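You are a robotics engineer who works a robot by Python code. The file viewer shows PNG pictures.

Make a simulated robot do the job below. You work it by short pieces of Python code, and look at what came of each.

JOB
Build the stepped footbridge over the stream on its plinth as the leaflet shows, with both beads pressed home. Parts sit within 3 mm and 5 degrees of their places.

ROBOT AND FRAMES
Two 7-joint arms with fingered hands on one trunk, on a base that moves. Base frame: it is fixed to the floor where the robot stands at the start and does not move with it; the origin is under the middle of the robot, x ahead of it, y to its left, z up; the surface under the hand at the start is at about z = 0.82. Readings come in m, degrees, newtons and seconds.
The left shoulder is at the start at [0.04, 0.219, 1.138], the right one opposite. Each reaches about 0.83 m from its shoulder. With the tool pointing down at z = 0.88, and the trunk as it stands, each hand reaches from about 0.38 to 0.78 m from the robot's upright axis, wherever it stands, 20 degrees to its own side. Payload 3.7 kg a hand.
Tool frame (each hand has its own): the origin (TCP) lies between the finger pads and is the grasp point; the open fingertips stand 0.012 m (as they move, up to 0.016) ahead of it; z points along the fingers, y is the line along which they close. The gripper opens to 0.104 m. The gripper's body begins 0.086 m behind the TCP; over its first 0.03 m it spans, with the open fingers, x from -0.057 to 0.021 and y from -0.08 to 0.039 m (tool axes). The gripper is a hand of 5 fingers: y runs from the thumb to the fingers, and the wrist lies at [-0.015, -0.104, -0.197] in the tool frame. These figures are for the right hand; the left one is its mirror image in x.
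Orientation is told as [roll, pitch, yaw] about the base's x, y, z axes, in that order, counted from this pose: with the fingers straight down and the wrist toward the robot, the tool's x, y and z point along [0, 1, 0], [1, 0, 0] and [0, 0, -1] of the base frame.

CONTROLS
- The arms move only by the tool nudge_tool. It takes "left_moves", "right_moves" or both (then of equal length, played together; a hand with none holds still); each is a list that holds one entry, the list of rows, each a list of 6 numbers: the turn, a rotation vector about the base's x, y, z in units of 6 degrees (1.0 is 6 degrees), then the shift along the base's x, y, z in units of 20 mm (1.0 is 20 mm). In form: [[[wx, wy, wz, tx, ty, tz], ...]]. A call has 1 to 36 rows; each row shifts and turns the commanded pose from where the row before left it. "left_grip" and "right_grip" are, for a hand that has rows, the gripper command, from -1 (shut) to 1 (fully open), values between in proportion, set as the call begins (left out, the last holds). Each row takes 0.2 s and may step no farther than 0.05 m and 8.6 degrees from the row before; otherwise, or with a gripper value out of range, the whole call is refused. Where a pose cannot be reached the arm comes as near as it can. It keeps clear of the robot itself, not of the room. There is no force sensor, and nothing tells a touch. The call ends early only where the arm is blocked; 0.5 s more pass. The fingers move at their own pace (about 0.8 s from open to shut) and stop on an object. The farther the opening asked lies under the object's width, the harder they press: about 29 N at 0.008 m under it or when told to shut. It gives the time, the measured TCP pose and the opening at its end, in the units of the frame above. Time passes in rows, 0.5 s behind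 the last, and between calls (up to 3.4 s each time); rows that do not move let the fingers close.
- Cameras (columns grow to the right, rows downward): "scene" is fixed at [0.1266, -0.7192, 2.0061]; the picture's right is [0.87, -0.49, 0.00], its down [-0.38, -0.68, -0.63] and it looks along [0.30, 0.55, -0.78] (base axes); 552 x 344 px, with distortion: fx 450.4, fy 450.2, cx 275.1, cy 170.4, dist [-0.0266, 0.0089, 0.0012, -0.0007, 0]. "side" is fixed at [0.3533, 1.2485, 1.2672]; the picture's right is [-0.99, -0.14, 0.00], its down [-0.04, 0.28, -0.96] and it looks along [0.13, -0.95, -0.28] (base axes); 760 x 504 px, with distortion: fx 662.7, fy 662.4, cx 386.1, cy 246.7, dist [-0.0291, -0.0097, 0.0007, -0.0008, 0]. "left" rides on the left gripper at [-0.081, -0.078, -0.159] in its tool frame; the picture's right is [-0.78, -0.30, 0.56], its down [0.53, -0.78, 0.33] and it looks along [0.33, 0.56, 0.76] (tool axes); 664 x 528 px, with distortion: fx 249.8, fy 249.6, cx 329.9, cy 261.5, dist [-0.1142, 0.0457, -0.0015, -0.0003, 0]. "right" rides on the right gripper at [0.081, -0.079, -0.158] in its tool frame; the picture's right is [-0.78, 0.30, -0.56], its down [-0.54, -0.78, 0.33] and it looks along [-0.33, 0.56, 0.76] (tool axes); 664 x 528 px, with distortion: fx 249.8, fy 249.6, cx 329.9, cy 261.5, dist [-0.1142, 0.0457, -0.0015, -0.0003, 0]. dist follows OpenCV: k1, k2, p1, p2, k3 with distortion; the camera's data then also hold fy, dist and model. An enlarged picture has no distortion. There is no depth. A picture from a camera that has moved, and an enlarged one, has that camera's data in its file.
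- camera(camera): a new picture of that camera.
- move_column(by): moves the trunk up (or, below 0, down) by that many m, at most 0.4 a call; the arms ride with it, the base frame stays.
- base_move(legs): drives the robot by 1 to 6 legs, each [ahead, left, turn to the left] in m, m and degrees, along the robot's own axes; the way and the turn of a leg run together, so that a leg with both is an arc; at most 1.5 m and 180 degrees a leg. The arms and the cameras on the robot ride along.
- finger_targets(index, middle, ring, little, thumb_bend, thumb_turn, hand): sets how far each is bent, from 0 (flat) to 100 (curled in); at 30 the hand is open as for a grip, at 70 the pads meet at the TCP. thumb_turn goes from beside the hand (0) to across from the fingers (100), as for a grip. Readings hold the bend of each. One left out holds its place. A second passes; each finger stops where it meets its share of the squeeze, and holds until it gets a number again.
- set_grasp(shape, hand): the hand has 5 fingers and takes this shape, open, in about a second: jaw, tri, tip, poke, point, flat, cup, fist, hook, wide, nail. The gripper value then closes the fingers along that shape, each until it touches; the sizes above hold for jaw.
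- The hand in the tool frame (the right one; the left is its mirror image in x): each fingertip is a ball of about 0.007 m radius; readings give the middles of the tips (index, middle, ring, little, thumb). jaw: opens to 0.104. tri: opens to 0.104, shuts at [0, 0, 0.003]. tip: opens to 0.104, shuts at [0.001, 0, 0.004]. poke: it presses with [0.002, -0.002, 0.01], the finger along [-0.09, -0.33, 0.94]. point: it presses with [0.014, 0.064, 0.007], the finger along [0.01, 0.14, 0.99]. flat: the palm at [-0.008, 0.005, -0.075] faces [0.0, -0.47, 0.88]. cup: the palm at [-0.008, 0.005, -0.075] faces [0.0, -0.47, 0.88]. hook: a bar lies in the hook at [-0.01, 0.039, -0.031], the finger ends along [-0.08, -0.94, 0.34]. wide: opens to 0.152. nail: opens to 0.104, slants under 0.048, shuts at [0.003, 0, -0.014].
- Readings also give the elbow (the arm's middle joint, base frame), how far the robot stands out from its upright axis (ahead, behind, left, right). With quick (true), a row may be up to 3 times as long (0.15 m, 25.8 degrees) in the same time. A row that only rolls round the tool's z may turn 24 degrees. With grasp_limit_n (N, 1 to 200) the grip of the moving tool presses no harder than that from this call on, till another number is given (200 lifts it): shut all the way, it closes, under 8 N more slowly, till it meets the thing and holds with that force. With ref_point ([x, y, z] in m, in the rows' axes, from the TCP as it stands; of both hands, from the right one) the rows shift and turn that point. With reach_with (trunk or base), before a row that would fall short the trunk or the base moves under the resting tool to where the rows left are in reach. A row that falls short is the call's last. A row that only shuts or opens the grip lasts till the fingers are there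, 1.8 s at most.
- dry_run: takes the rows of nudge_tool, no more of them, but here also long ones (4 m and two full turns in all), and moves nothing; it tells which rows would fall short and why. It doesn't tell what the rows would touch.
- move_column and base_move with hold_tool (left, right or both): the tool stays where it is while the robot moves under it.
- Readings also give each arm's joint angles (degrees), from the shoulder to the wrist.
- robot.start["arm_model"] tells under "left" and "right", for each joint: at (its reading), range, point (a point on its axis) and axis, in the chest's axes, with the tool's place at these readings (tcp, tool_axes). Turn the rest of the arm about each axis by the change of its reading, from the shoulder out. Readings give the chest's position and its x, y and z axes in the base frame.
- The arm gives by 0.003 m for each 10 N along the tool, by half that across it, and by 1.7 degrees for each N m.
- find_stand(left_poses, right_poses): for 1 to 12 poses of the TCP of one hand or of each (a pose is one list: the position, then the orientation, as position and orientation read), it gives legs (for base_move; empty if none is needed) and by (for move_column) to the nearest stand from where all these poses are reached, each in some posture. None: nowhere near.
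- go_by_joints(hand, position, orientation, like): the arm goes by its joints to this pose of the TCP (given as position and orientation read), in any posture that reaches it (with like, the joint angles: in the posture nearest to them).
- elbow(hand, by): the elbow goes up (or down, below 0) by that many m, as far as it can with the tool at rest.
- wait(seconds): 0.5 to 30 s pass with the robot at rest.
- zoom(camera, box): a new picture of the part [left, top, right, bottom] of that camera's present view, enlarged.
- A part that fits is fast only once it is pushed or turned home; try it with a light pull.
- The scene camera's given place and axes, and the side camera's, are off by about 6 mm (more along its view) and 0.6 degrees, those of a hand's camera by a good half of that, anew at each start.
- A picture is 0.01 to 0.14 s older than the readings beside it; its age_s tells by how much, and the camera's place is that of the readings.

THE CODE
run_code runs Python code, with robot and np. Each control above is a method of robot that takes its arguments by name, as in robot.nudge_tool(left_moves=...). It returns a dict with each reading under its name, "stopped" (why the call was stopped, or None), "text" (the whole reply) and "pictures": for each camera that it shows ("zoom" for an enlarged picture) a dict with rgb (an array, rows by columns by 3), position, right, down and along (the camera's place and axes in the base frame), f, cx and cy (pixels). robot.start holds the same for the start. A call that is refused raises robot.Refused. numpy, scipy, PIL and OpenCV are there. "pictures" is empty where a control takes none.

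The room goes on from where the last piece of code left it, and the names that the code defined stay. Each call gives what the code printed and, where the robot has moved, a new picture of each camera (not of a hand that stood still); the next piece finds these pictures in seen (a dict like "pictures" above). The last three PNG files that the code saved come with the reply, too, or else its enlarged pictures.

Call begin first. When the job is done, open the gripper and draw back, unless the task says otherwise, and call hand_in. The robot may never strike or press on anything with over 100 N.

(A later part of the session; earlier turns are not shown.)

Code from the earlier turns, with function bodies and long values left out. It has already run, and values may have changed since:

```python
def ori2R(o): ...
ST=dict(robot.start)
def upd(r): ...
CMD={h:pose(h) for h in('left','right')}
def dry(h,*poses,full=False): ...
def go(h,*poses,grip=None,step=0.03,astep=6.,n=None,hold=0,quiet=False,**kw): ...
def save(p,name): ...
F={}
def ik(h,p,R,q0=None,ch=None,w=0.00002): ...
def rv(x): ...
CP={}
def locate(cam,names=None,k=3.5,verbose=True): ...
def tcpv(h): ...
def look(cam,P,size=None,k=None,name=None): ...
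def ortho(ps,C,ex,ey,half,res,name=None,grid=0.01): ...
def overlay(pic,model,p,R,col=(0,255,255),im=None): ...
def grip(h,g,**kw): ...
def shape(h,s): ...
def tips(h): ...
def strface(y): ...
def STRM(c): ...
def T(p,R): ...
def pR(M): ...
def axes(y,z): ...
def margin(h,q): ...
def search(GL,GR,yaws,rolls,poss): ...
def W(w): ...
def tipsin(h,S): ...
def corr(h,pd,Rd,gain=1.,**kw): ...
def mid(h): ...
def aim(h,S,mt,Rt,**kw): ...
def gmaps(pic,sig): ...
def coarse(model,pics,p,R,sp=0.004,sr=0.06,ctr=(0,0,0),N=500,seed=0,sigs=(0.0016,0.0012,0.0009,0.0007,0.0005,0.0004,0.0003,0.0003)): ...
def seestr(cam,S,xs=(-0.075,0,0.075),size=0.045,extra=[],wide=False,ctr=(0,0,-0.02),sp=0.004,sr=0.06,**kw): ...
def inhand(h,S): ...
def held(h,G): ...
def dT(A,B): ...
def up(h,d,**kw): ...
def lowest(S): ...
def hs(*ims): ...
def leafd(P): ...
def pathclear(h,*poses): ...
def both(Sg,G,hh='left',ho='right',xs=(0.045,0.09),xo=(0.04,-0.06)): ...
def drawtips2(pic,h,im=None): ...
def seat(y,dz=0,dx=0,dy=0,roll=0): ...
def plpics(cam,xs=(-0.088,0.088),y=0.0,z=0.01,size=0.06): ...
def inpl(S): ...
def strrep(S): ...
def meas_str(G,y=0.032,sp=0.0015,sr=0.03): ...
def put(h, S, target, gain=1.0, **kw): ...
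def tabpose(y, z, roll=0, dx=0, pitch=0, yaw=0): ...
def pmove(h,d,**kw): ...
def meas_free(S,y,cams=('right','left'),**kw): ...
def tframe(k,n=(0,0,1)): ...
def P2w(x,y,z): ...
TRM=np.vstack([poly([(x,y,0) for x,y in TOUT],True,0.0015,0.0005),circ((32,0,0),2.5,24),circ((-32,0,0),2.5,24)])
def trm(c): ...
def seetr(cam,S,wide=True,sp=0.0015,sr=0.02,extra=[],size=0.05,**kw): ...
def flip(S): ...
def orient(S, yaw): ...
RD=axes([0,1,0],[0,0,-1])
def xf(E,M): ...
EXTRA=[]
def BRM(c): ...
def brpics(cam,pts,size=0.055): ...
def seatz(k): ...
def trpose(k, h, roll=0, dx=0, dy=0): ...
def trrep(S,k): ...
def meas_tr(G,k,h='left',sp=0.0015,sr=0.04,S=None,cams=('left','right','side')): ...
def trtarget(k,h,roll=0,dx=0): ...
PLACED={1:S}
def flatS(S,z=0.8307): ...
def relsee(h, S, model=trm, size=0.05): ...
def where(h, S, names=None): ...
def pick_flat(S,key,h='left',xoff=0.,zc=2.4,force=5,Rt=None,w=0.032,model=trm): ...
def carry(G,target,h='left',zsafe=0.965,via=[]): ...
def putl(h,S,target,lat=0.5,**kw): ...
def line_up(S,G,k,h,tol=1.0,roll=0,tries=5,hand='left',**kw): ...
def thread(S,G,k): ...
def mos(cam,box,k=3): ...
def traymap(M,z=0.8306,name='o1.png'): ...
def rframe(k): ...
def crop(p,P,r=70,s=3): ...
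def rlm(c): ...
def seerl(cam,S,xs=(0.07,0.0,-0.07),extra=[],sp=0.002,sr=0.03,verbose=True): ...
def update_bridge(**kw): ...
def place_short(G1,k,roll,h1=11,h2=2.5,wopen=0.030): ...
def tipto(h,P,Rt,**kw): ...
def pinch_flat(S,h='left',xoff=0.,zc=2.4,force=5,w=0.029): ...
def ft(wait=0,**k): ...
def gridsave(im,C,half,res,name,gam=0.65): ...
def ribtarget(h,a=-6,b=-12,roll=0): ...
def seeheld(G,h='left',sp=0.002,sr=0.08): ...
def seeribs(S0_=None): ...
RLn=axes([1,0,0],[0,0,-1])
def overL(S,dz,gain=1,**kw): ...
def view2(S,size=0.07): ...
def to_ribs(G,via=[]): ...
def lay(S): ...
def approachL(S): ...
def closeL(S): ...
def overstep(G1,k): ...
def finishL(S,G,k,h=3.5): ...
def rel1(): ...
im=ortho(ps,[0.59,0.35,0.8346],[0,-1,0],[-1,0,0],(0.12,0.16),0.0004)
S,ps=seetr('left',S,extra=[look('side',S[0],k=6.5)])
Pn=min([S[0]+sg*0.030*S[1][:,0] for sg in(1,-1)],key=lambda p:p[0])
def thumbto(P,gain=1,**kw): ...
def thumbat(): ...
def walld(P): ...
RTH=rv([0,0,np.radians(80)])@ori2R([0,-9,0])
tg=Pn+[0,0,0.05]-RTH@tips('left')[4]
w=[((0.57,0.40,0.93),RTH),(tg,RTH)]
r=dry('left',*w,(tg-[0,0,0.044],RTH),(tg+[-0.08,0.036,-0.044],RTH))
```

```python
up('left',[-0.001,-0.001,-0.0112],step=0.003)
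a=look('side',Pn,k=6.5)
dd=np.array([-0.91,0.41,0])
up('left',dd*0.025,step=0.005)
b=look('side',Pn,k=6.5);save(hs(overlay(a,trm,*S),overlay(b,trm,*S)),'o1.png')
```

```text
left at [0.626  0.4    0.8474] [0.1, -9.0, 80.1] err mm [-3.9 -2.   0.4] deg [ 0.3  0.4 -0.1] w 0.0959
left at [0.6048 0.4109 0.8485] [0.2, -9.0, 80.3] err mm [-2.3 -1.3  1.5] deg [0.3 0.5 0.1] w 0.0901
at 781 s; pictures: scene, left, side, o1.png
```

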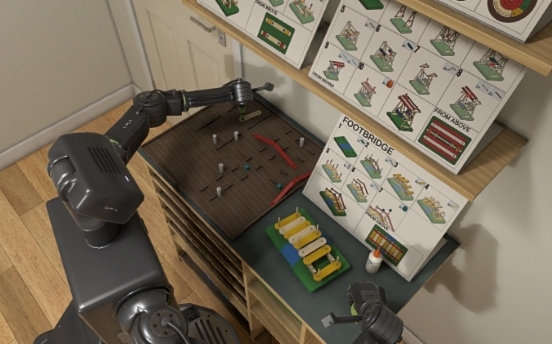

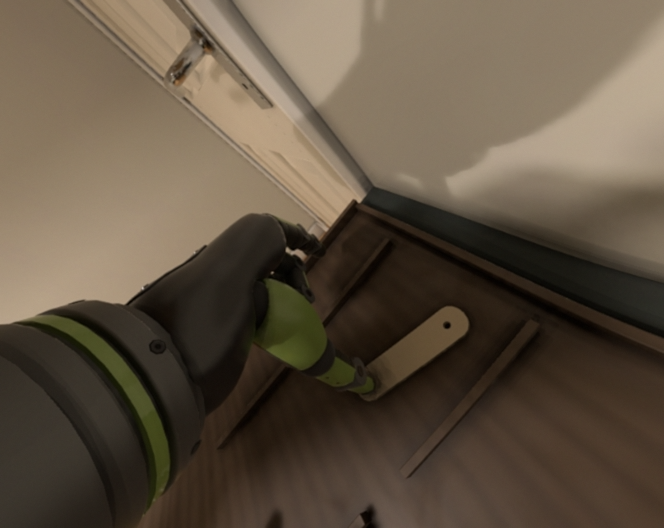

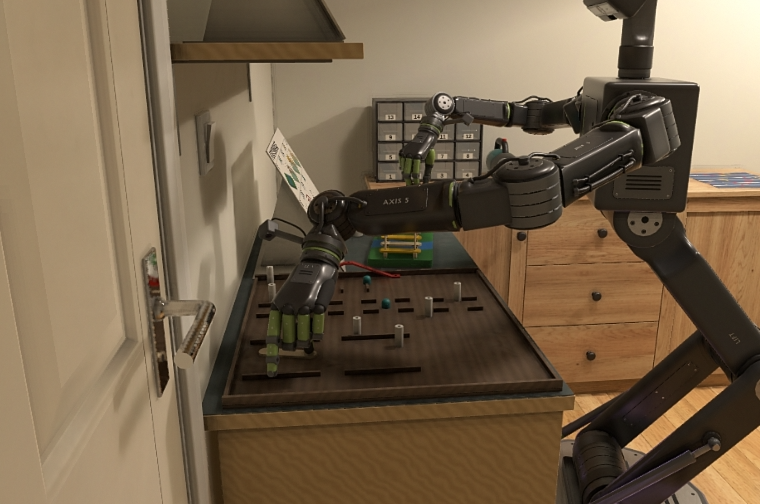

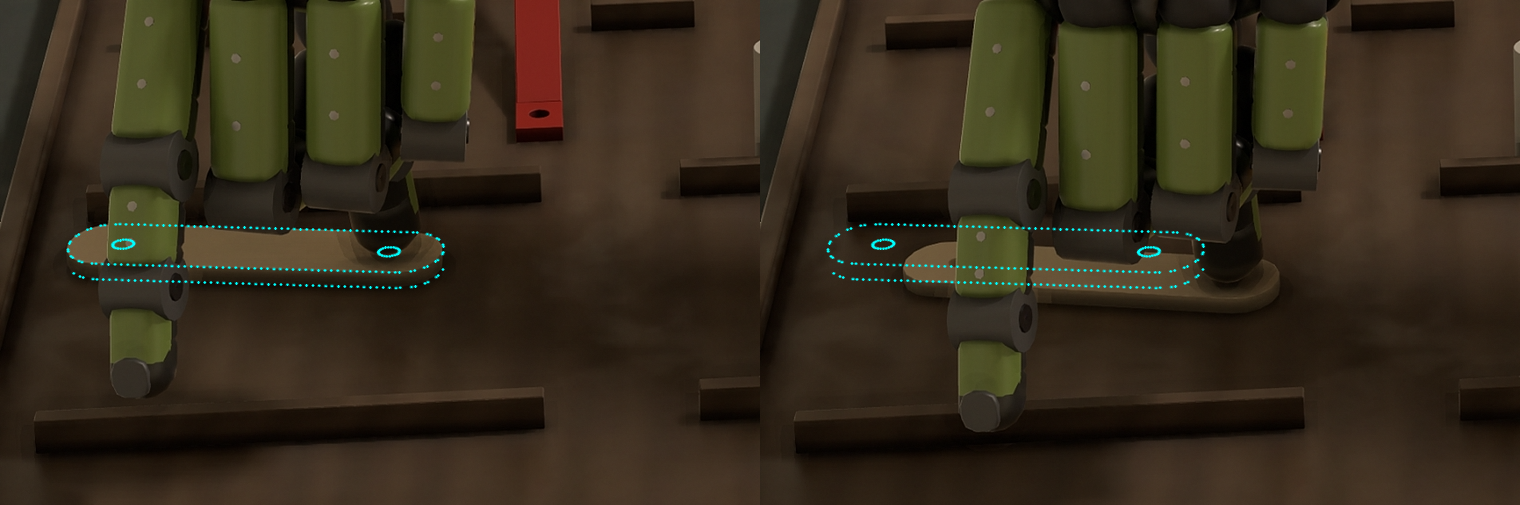

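```python
for n in ('C4a','C4b'): F.pop(n,None)
p,R=CMD['left'];t=tips('left')[4];Pt=p+R@t
w=[]
for s_ in (0.25,0.5,0.75,1):
    Rn=rv([0,0,np.radians(-28*s_)])@R;w.append((Pt+s_*np.array([-0.047,0.009,-0.0003])-Rn@t,Rn))
go('left',*w,step=0.005,astep=2.5)
up('left',0.05,step=0.01)
CP.pop('left',None);locate('left')
ps=[look('left',np.array([0.58,0.35,0.83]),0.08)]
im=ortho(ps,[0.58,0.35,0.8306],[0,-1,0],[-1,0,0],(0.08,0.08),0.0003);gridsave(im,[0.58,0.35],(0.08,0.08),0.0003,'o1.png')
```

```text
left at [0.5835 0.4083 0.8479] [0.1, -9.0, 52.0] err mm [-2.7 -1.7  1.2] deg [ 0.4  0.2 -0.2] w 0.0908
left at [0.5856 0.4075 0.8965] [0.1, -8.9, 52.0] err mm [-0.6 -2.5 -0.2] deg [ 0.3  0.2 -0.2] w 0.0908
locate: only 1
at 788 s; pictures: scene, left, side, o1.png
```

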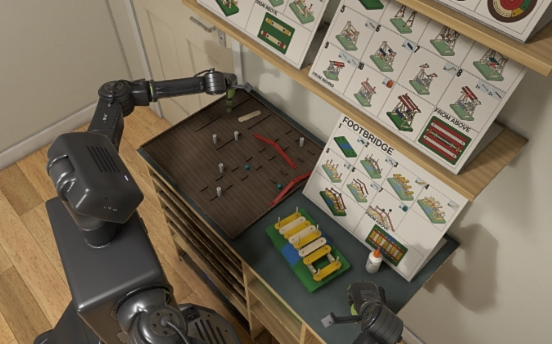

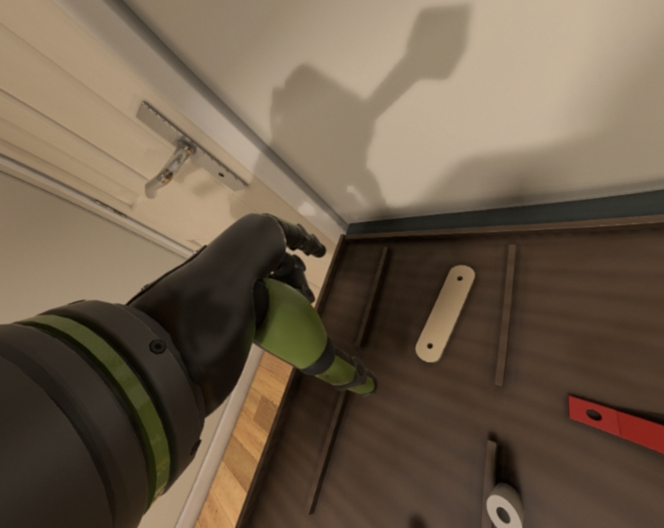

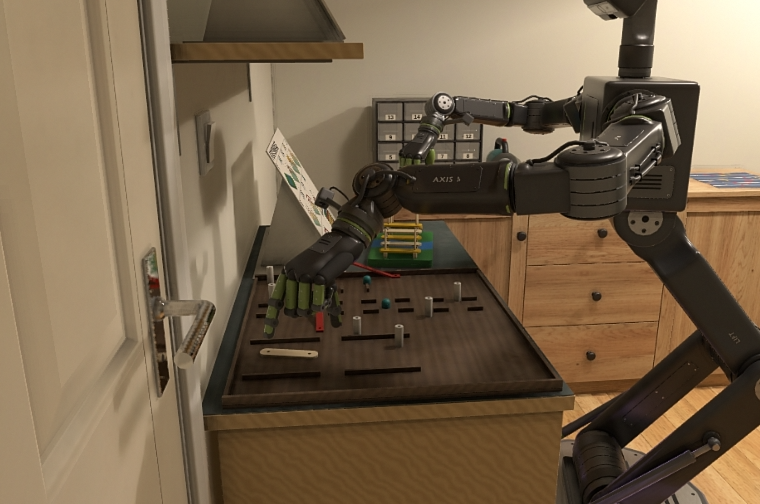

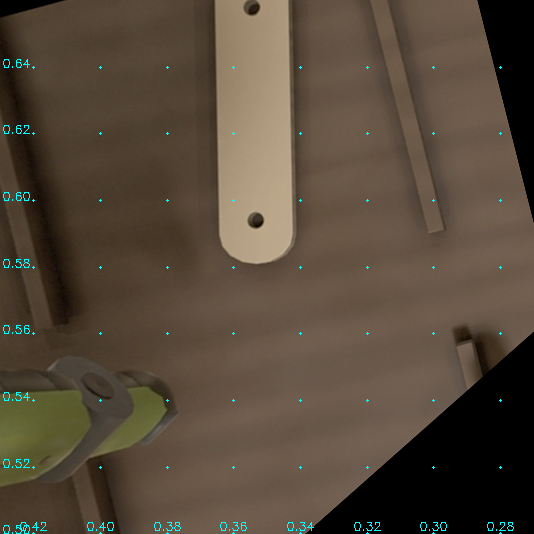

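```python
S=(np.array([0.6258,0.354,0.8307]),rv([0,0,np.radians(1.1)]))
w=[((0.61,0.36,0.91),[0,0,1])];pathclear('left',*w);go('left',*w);grip('left',1)
locate('left');S,ps=seetr('left',S,extra=[look('side',S[0],k=6.5)],sp=0.002);S=flatS(S);print(S)
CP.pop('left',None);aim('left',S,[0,0,30],RLn,quiet=True)
X=where('left',S);aim('left',X,[0,0.4,10],RLn,step=0.007,quiet=True)
X=where('left',S);print(tipsin('left',X)[[0,4]].tolist());aim('left',X,[0,0.4,3.4],RLn,step=0.003,quiet=True)
X=where('left',S);print(tipsin('left',X)[[0,4]].tolist());view2(S)
```

```text
left clear shelf 0.089 leaflet 0.321 lowest z 0.882
left at [0.6072 0.3576 0.9123] [0.6, -0.1, 0.7] err mm [-2.8 -2.4  2.3] deg [ 0.6 -0.1 -0.3] w 0.0908
locate left 5 shift [-1.12  0.49 -0.13] maxres 0.07
edgefit inl 371/468 med 0.046 mm d [-0.   -0.04  0.1 ] [ 0.59  0.03 -0.  ]
(array([0.624 , 0.355 , 0.8307]), array([[ 0.9998, -0.0184,  0.    ],
       [ 0.0184,  0.9998,  0.    ],
       [ 0.    ,  0.    ,  1.    ]]))
[[57.1, -0.0, 9.6], [-60.9, -0.5, 9.3]]
[[60.1, 0.4, 2.4], [-57.8, 1.0, 2.1]]
at 802 s; pictures: scene, left, side, o1.png
```

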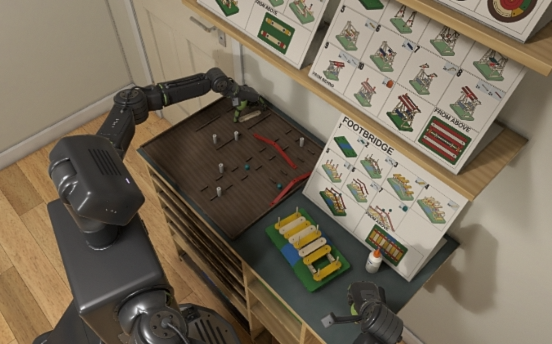

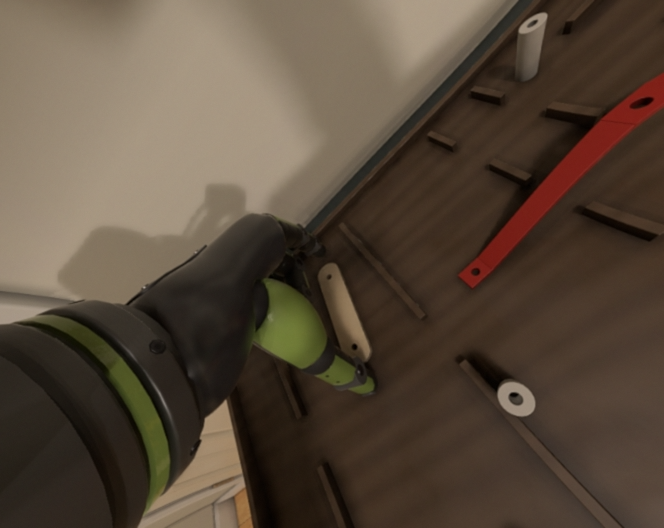

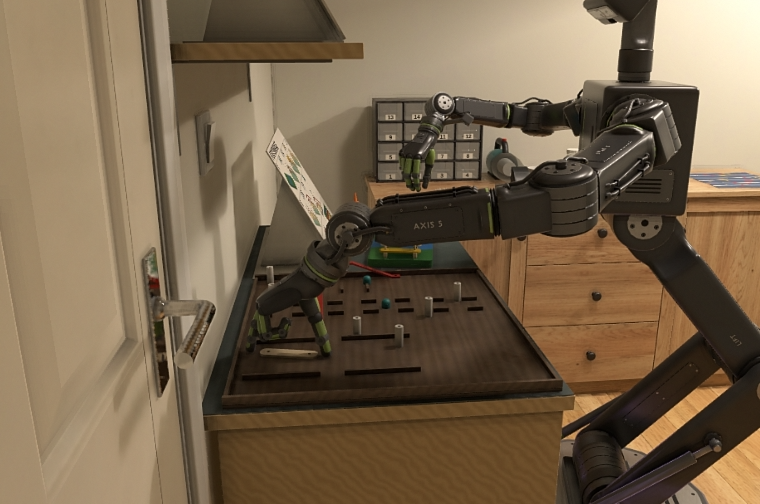

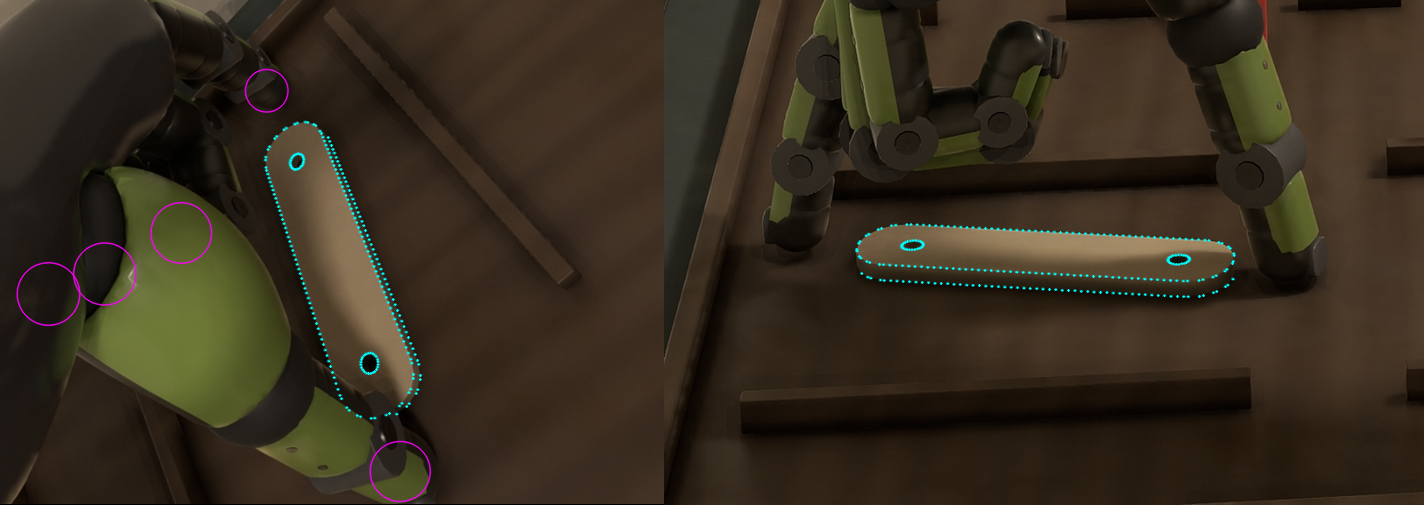

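```python
G0=inhand('left',X)
grip('left',W(0.080),grasp_limit_n=6);upd(robot.wait(seconds=2));print(ST['left_gripper_width'],ST['left_bend'])
S1,G=seeheld(G0);print(tipsin('left',S1)[[0,4]].tolist(),S1[0])
up('left',0.007,step=0.003,quiet=True);upd(robot.wait(seconds=2))
S1,G1=seeheld(G);print(tipsin('left',S1)[[0,4]].tolist(),S1[0],dT(G,G1),ST['left_gripper_width'])
```

```text
0.0799 [42.0, 97.0, 99.0, 100.0, 39.0, 99.0]
edgefit inl 333/468 med 0.057 mm d [ 0.04 -0.01  0.03] [ 0.12 -0.02 -0.04]
vs ribs (array([-195.1,  203.7,   -7.9]), array([-0.1,  0.1, 78.6]))
[[43.2, -0.4, 3.6], [-45.8, -0.3, 5.2]] [0.6262 0.3554 0.8307]
edgefit inl 355/468 med 0.056 mm d [ 0.01 -0.02  0.05] [0.32 0.   0.03]
vs ribs (array([-195.4,  206. ,   -7.9]), array([-0. ,  0.1, 78.6]))
[[45.5, 0.2, 7.4], [-50.6, 0.1, 7.8]] [0.6284 0.3563 0.8307] (array([ 2.4, -0.2, -2.7]), array([ 0.1, -0.3,  0. ])) 0.0792
at 810 s; pictures: scene, left, side, o1.png
```

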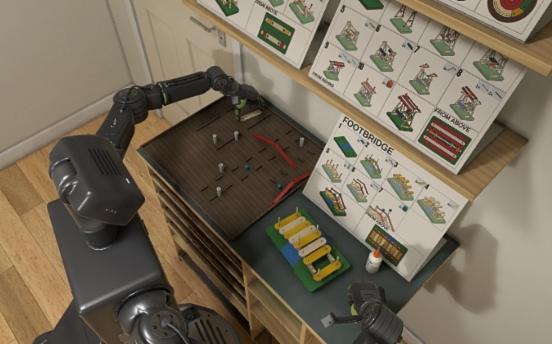

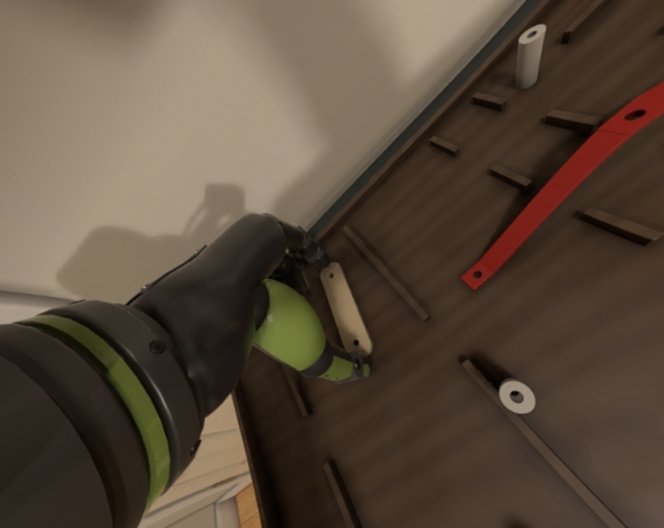

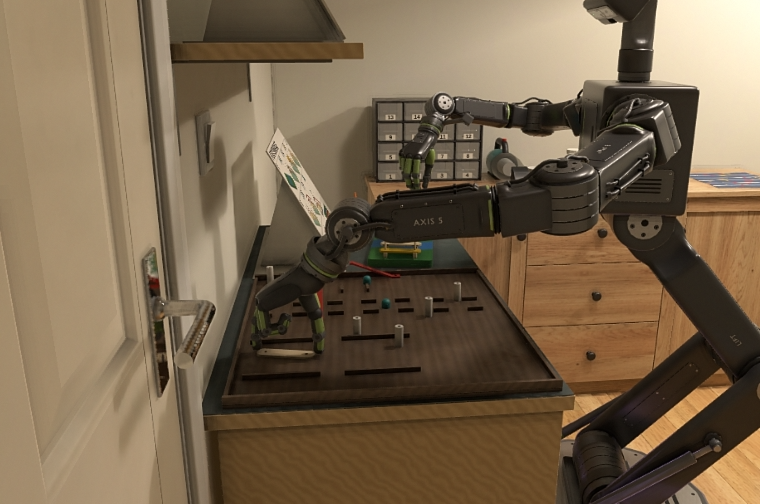

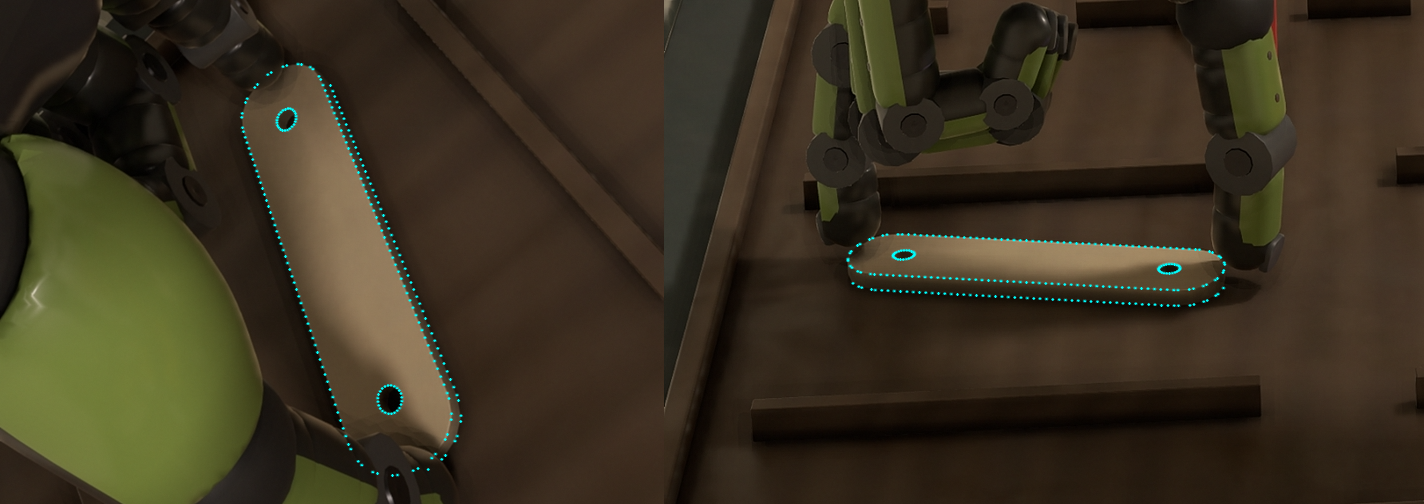

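```python
up('left',0.015,step=0.008,quiet=True);grip('left',1,grasp_limit_n=12)
S=flatS(S1);print(S)
RIX=ori2R([0,5,1])
def idxto(P,gain=1,**kw): return corr('left',np.array(P)-RIX@tips('left')[0],RIX,gain,**kw)
def idxat(): p,R=tcpv('left');return p+R@tips('left')[0]
P0=S[0]+S[1]@np.array([-0.020,-0.0235,0]);P0[2]=0.8266
where('left',S);idxto(P0+[0,0,0.025],step=0.01,quiet=True)
where('left',S);idxto(P0+[0,0,0.013],step=0.006,quiet=True)
where('left',S);print((idxat()-P0)*1000);idxto(P0+[0,0,0.0080],step=0.003,quiet=True)
where('left',S);print((idxat()-P0)*1000)
c=CMD['left'][0]
go('left',(c+[0.000,0.012,0],None),(c+[0.002,0.022,0],None),(c+[0.006,0.033,0],None),step=0.003)
where('left',S);print((idxat()-P0)*1000)
up('left',[-0.002,-0.004,0.05],step=0.01,quiet=True)
locate('left');ps=[look('left',np.array([0.62,0.37,0.83]),0.08)]
im=ortho(ps,[0.62,0.37,0.8306],[0,-1,0],[-1,0,0],(0.08,0.08),0.0003);gridsave(im,[0.62,0.37],(0.08,0.08),0.0003,'o1.png')
```

```text
(array([0.6284, 0.3563, 0.8307]), array([[ 0.9998, -0.0194,  0.    ],
       [ 0.0194,  0.9998,  0.    ],
       [ 0.    ,  0.    ,  1.    ]]))
[ 0.0442  1.1982 10.795 ]
[ 0.1177 -0.8214  8.4316]
left at [0.5612 0.363  0.844 ] [-0.1, 4.8, 1.0] err mm [-2.7 -2.3  1.2] deg [ 0.2 -0.2 -0.4] w 0.0936
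[ 9.2841 32.8377 10.2105]
locate left 6 shift [-0.33  0.64  0.17] maxres 0.05
at 829 s; pictures: scene, left, side, o1.png
```

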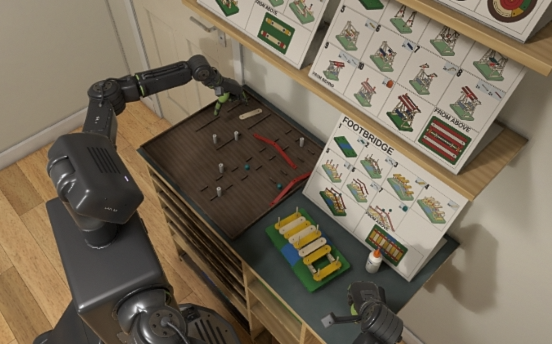

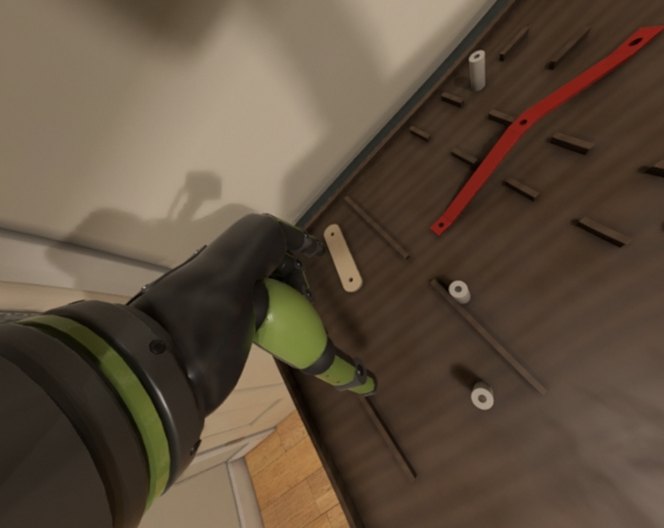

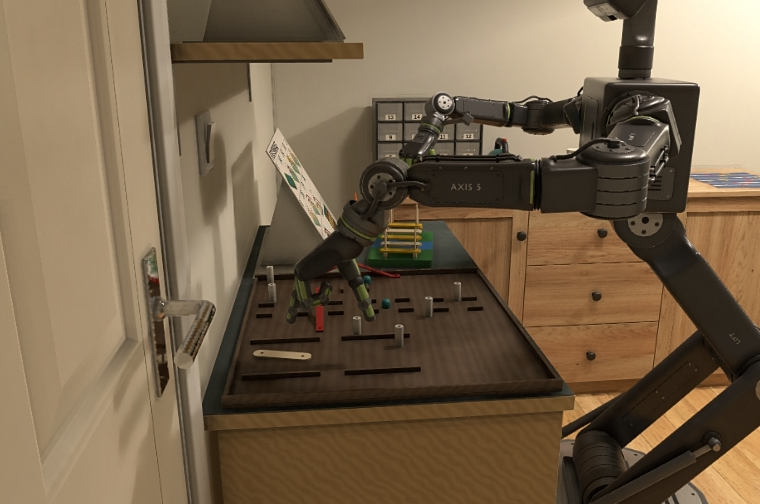

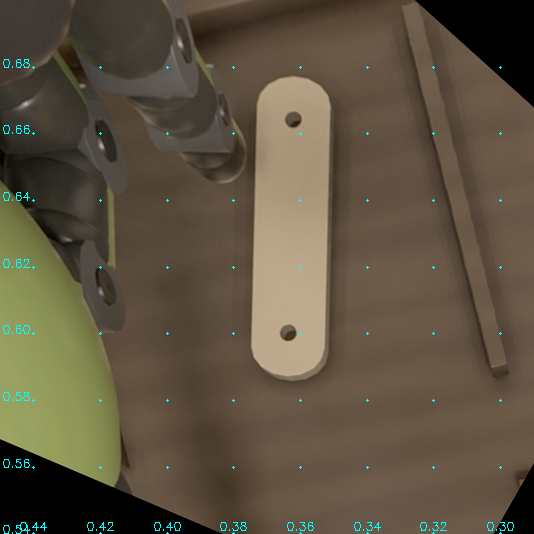

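```python
S=(np.array([0.632,0.363,0.8307]),rv([0,0,np.radians(-1.3)]))
S,ps=seetr('left',S,extra=[look('side',S[0],k=6.5)],sp=0.002);S=flatS(S);print(S)
P0=S[0]+S[1]@np.array([-0.022,-0.0235,0]);P0[2]=0.8266
idxto(P0+[0,0,0.025],step=0.01,quiet=True)
where('left',S);idxto(P0+[0,0,0.013],step=0.006,quiet=True)
for d in ([0,0,7.0],[0,7,6.3],[0,13,6.3],[1,19,6.3],[2.5,25,6.3],[4.5,30,6.3]):
    where('left',S);print(((idxat()-P0)*1000).round(1));idxto(P0+np.array(d)/1000,step=0.003,quiet=True)
where('left',S);print(((idxat()-P0)*1000).round(1))
up('left',[-0.002,-0.004,0.05],step=0.01,quiet=True)
locate('left');ps=[look('left',np.array([0.62,0.37,0.83]),0.08)]
im=ortho(ps,[0.62,0.37,0.8306],[0,-1,0],[-1,0,0],(0.08,0.08),0.0003);gridsave(im,[0.62,0.37],(0.08,0.08),0.0003,'o1.png')
```

```text
edgefit inl 399/470 med 0.046 mm d [ 0.   -0.02  0.1 ] [ 0.49  0.01 -0.  ]
(array([0.6322, 0.3628, 0.8307]), array([[ 0.9997,  0.0239,  0.    ],
       [-0.0239,  0.9997, -0.    ],
       [-0.    ,  0.    ,  1.    ]]))
[ 0.4 -0.7 12.1]
[0.2 0.4 8. ]
[0.8 7.9 6.3]
[ 1.  11.7  6.8]
[ 0.8 19.5  6.3]
[ 2.9 24.6  5.9]
[-2. 28.  5.]
locate left 6 shift [-0.07  1.54  0.67] maxres 0.06
at 850 s; pictures: scene, left, side, o1.png
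```

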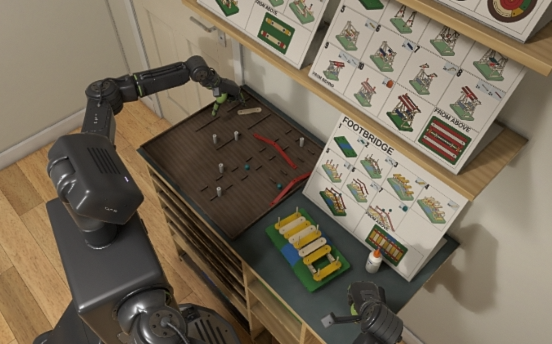

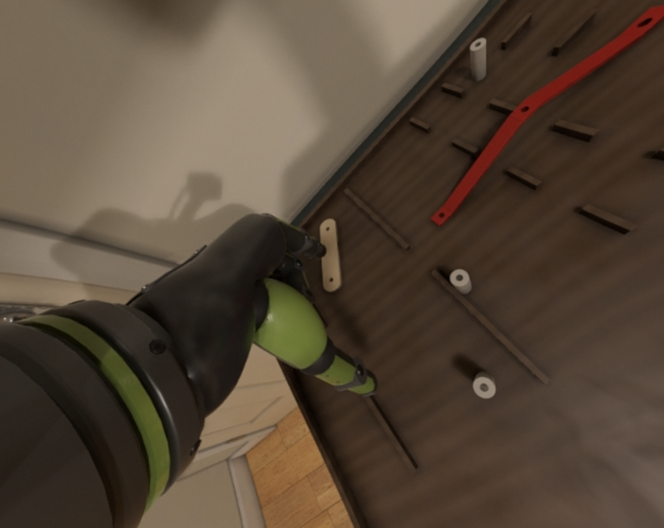

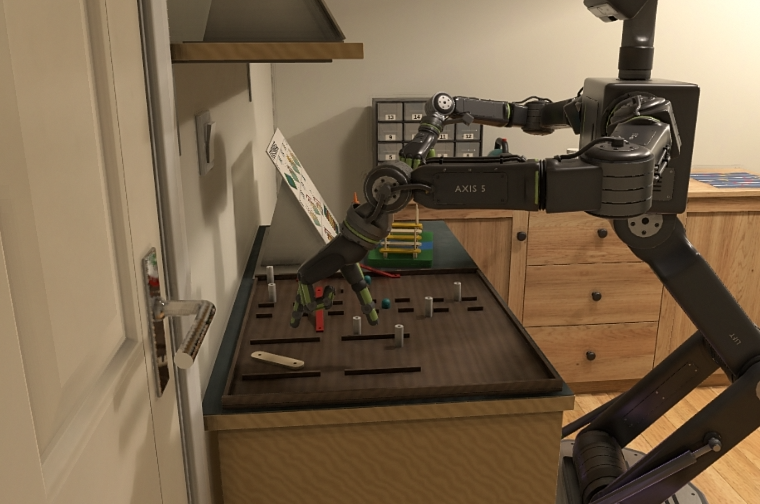

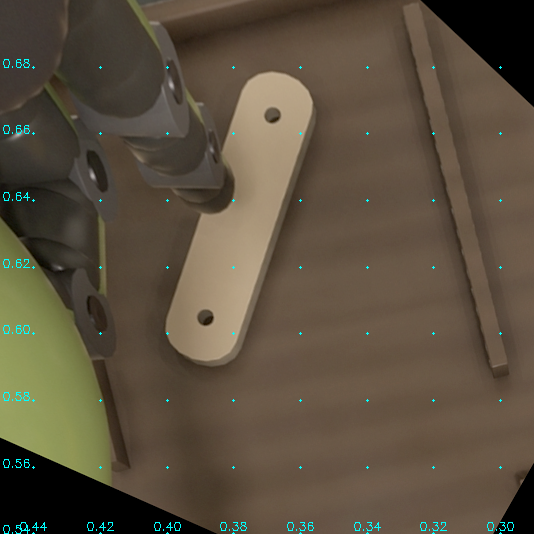

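```python
S=(np.array([0.635,0.3785,0.8307]),rv([0,0,np.radians(-18.3)]))
S,ps=seetr('left',S,extra=[look('side',S[0],k=6.5)],sp=0.002);S=orient(flatS(S),72);print(S)
up('left',0.02,quiet=True);shape('left','nail');grip('left',W(0.029),grasp_limit_n=12)
Rd=S[1]@RD;w=[((0.61,0.375,0.90),Rd)];pathclear('left',*w);r=dry('left',*w,(S[0]+[0,0,0.03],Rd),(S[0]-[0,0,0.012],Rd))
if 'every row' in r['text']:
    go('left',*w,step=0.02);G=pick_flat(S,'C4',xoff=3,w=0.029)
```

```text
edgefit inl 363/470 med 0.049 mm d [ 0.01 -0.    0.03] [ 0.14 -0.05 -0.  ]
(array([0.6352, 0.3784, 0.8307]), array([[ 0.9497,  0.3133,  0.    ],
       [-0.3133,  0.9497, -0.    ],
       [-0.    ,  0.    ,  1.    ]]))
left clear shelf 0.089 leaflet 0.291 lowest z 0.885
every row is in reach
left fingertips at the last pose, as now bent (base frame): [[0.641, 0.394, 0.833], [0.623, 0.374, 0.866], [0.607, 0.376, 0.875], [0.596, 0.378, 0.881], [0.627, 0.353, 0.834]]
left at [0.607  0.3716 0.9021] [0.0, -0.2, 71.5] err mm [-3.  -3.4  2.1] deg [ 0.2 -0.1 -0.2] w 0.0291
few holes
few holes
pre [[4.3, 21.9, 5.8], [3.7, -20.9, 7.7]]
few holes
down [[3.3, 21.2, 2.5], [3.1, -21.6, 4.4]]
few holes
down [[3.2, 20.5, 4.3], [3.2, -21.5, 5.9]]
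closed 0.0179
few holes
edgefit inl 221/468 med 0.055 mm d [0.11 0.02 0.14] [-0.44  0.4  -0.08]
lifted 0.017 [[1.8, 15.0, 4.3], [0.8, -17.1, 5.3]] [0.6382 0.3774 0.8418] (array([ 1.5, -0.7,  0.3]), array([-0.3,  8.2, -0.4]))
at 865 s; pictures: scene, left, side, o1.png
```

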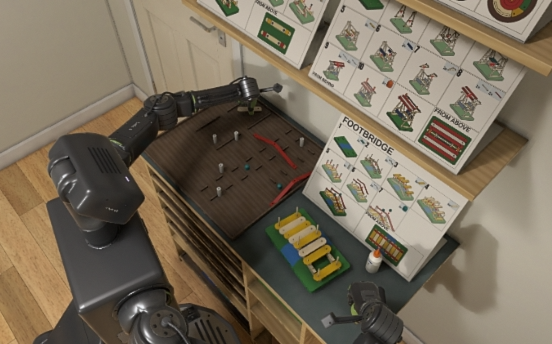

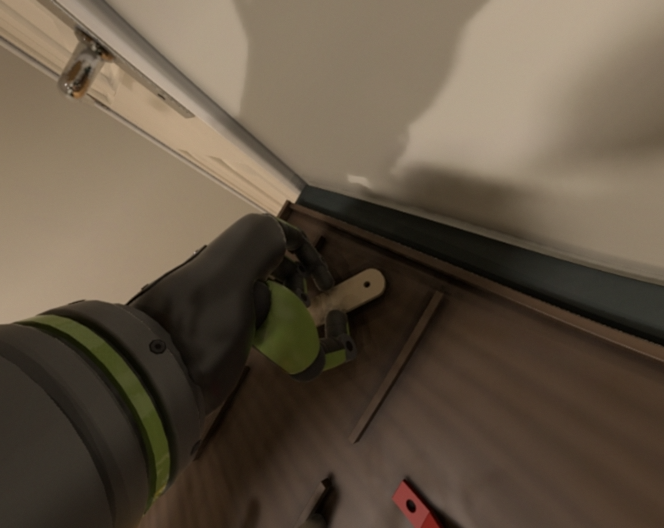

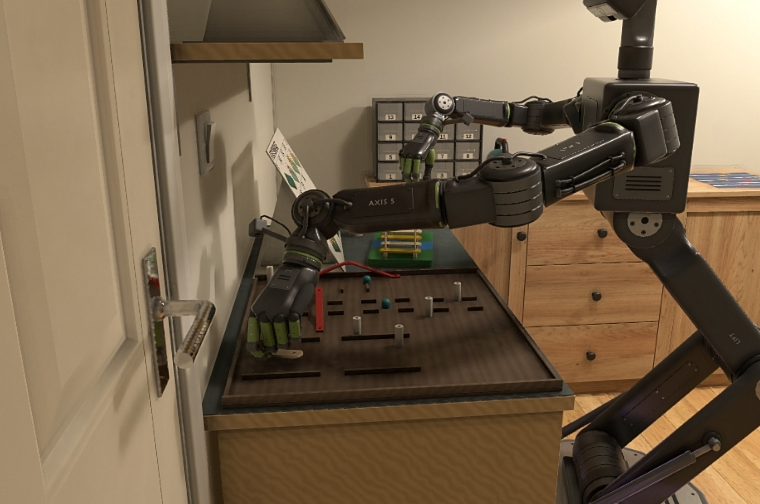

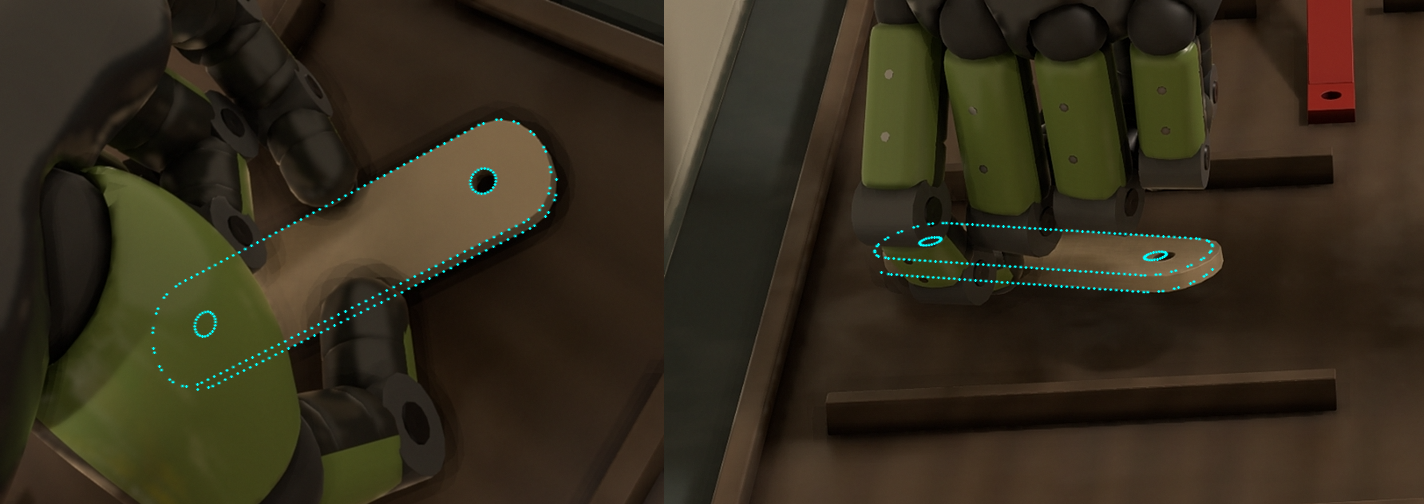

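```python
S,G=to_ribs(G,via=[((0.57,0.33,0.895),[0,0,40])])
```

```text
every row is in reach
left fingertips at the last pose, as now bent (base frame): [[0.482, 0.119, 0.844], [0.461, 0.132, 0.885], [0.454, 0.148, 0.889], [0.452, 0.16, 0.893], [0.451, 0.113, 0.845]]
left at [0.469  0.1175 0.9023] [-8.1, 0.7, 12.7] err mm [-1.2 -2.4  3.6] deg [ 0.2  0.1 -0.2] w 0.017
edgefit inl 248/422 med 0.065 mm d [-0.02 -0.04  0.09] [-0.06 -0.68 -0.16]
vs ribs (array([ 1.7, -2.5, 74.5]), array([-0.3,  2.9, -0.2]))
edgefit inl 228/422 med 0.071 mm d [-0.    0.03 -0.05] [-0.    0.42  0.18]
vs ribs (array([ 1.8, -1.2, 32.4]), array([ 5. ,  1.4, -0.2]))
left at [0.4705 0.121  0.839 ] [-12.4, -4.6, 13.4] err mm [-3.6 -2.5  3.1] deg [0.2 0.  0.1] w 0.0174
edgefit inl 225/420 med 0.065 mm d [ 0.06  0.03 -0.19] [0.26 0.35 0.36]
vs ribs (array([-0.7, -0.6, 10. ]), array([4.7, 0.3, 0.4]))
at 873 s; pictures: scene, left, side, o1.png
```

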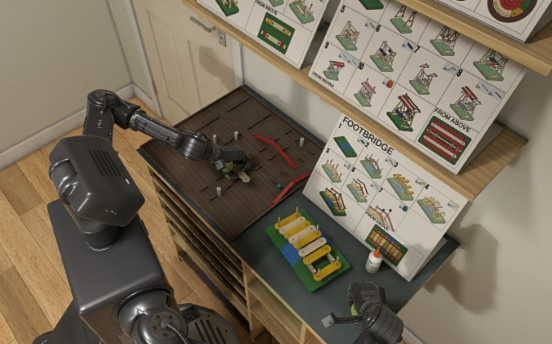

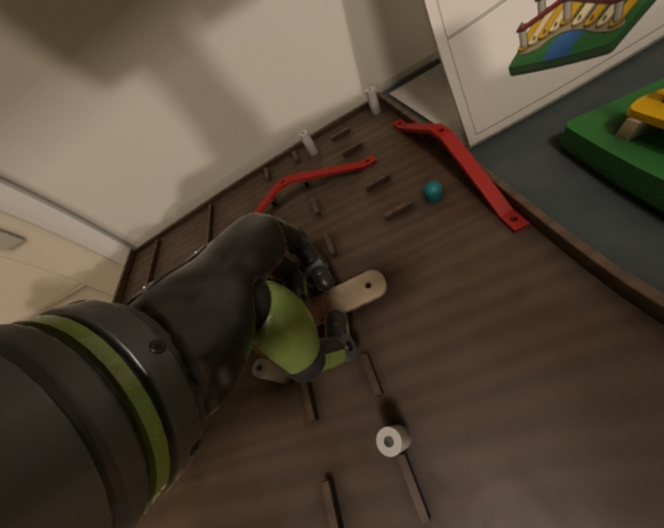

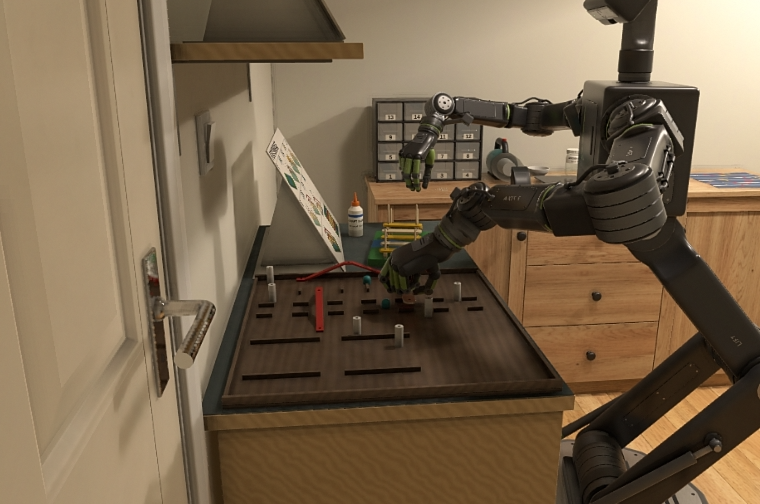

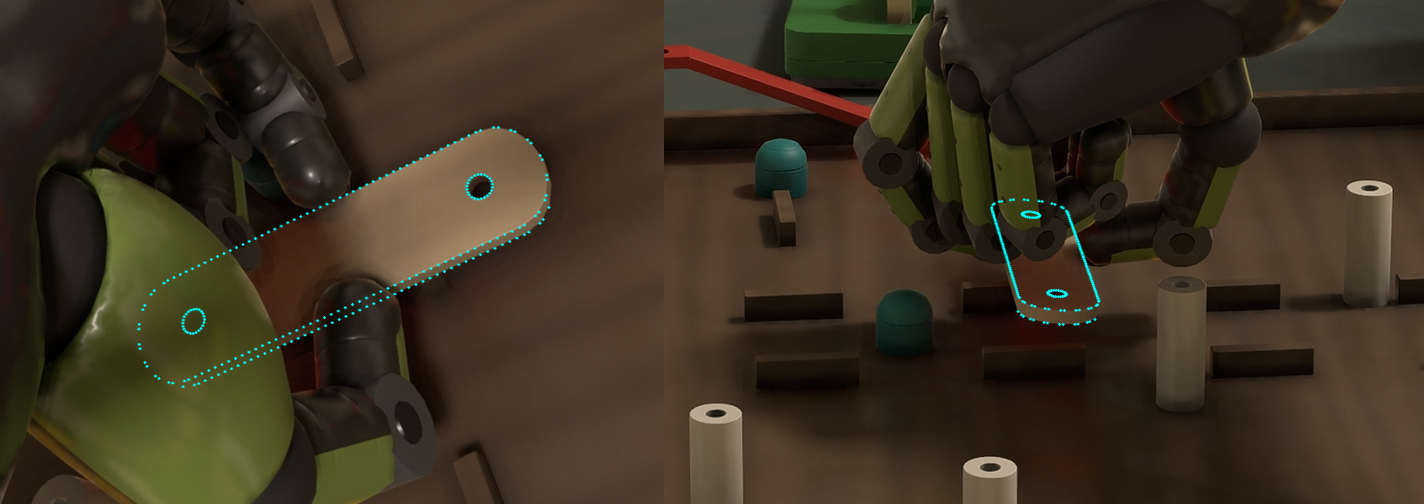

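```python
S=lay(S)
d=dT(ribtarget(0),T(*S))
if np.abs(d[0]).max()<4 and abs(d[0][2])<0.8:
    r=dry('right',((0.50,-0.50,0.925),[0,0,60]))
    if 'every row' in r['text']: go('right',((0.50,-0.50,0.925),[0,0,60]),step=0.015)
    approachL(S);G1=closeL(S)
```

```text
edgefit inl 325/420 med 0.057 mm d [-0.01  0.06  0.06] [ 0.09 -0.35 -0.03]
vs ribs (array([-0.4,  1.5,  0.1]), array([ 0.3,  0. , -1.2]))
every row is in reach
right fingertips at the last pose, as now bent (base frame): [[0.502, -0.478, 0.923], [0.518, -0.485, 0.923], [0.518, -0.516, 0.982], [0.528, -0.523, 0.989], [0.49, -0.515, 0.924]]
right at [ 0.4987 -0.4983  0.9275] [-0.1, -0.2, 59.9] err mm [-1.3  1.7  2.5] deg [ 0.1 -0.2 -0.1] w 0.026
[[58.1, -8.7, -0.8], [60.0, 7.9, -2.3], [-59.1, 1.0, -1.7]]
0.0828 [36.0, 35.0, 40.0, 43.0, 41.0, 99.0]
[37.0, 35.0, 33.0, 43.0, 40.0, 98.0] [[-6.2, 49.0, 4.4], [10.5, 52.5, 4.2], [27.7, 56.5, -1.5], [41.8, 43.0, -13.5], [0.0, -47.0, 3.8]] 0.0811
[37.0, 35.0, 29.0, 43.0, 40.0, 98.0] [[-6.2, 49.0, 4.4], [10.5, 52.5, 4.2], [27.9, 61.8, -1.9], [41.2, 45.1, -14.2], [-1.0, -46.7, 2.6]] 0.0811
[37.0, 35.0, 27.0, 37.0, 42.0, 98.0] [[-6.2, 49.0, 4.4], [10.5, 52.5, 4.2], [27.8, 64.2, -3.2], [43.2, 51.0, -16.1], [-1.0, -46.7, 2.6]] 0.0809
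[37.0, 35.0, 27.0, 32.0, 44.0, 98.0] [[-6.2, 49.0, 4.4], [10.5, 52.5, 4.2], [27.8, 64.2, -3.2], [43.0, 55.4, -18.0], [-1.0, -46.7, 2.6]] 0.0809
edgefit inl 278/422 med 0.058 mm d [-0.14  0.09  0.24] [-0.3   0.52 -0.1 ]
vs ribs (array([2.6, 4.2, 0.6]), array([-1.4,  0.5,  1.6]))
[[45.4, -13.9, -3.2], [50.2, 2.5, -2.4], [63.1, 18.6, 5.7], [55.2, 34.0, 20.8], [-49.6, -1.0, -3.4]]
edgefit inl 287/422 med 0.052 mm d [-0.18  0.12  0.25] [-0.26  0.49 -0.06]
vs ribs (array([ 2.9,  4.1, 10.5]), array([-1.4,  0.4,  1.6]))
[[45.5, -13.8, -3.2], [50.3, 2.5, -2.4], [63.1, 18.6, 5.7], [56.2, 34.1, 22.1], [-49.5, -1.0, -3.4]] (array([-0.1, -0. , -0. ]), array([-0., -0., -0.]))
at 908 s; pictures: scene, right, left, side, o1.png
```

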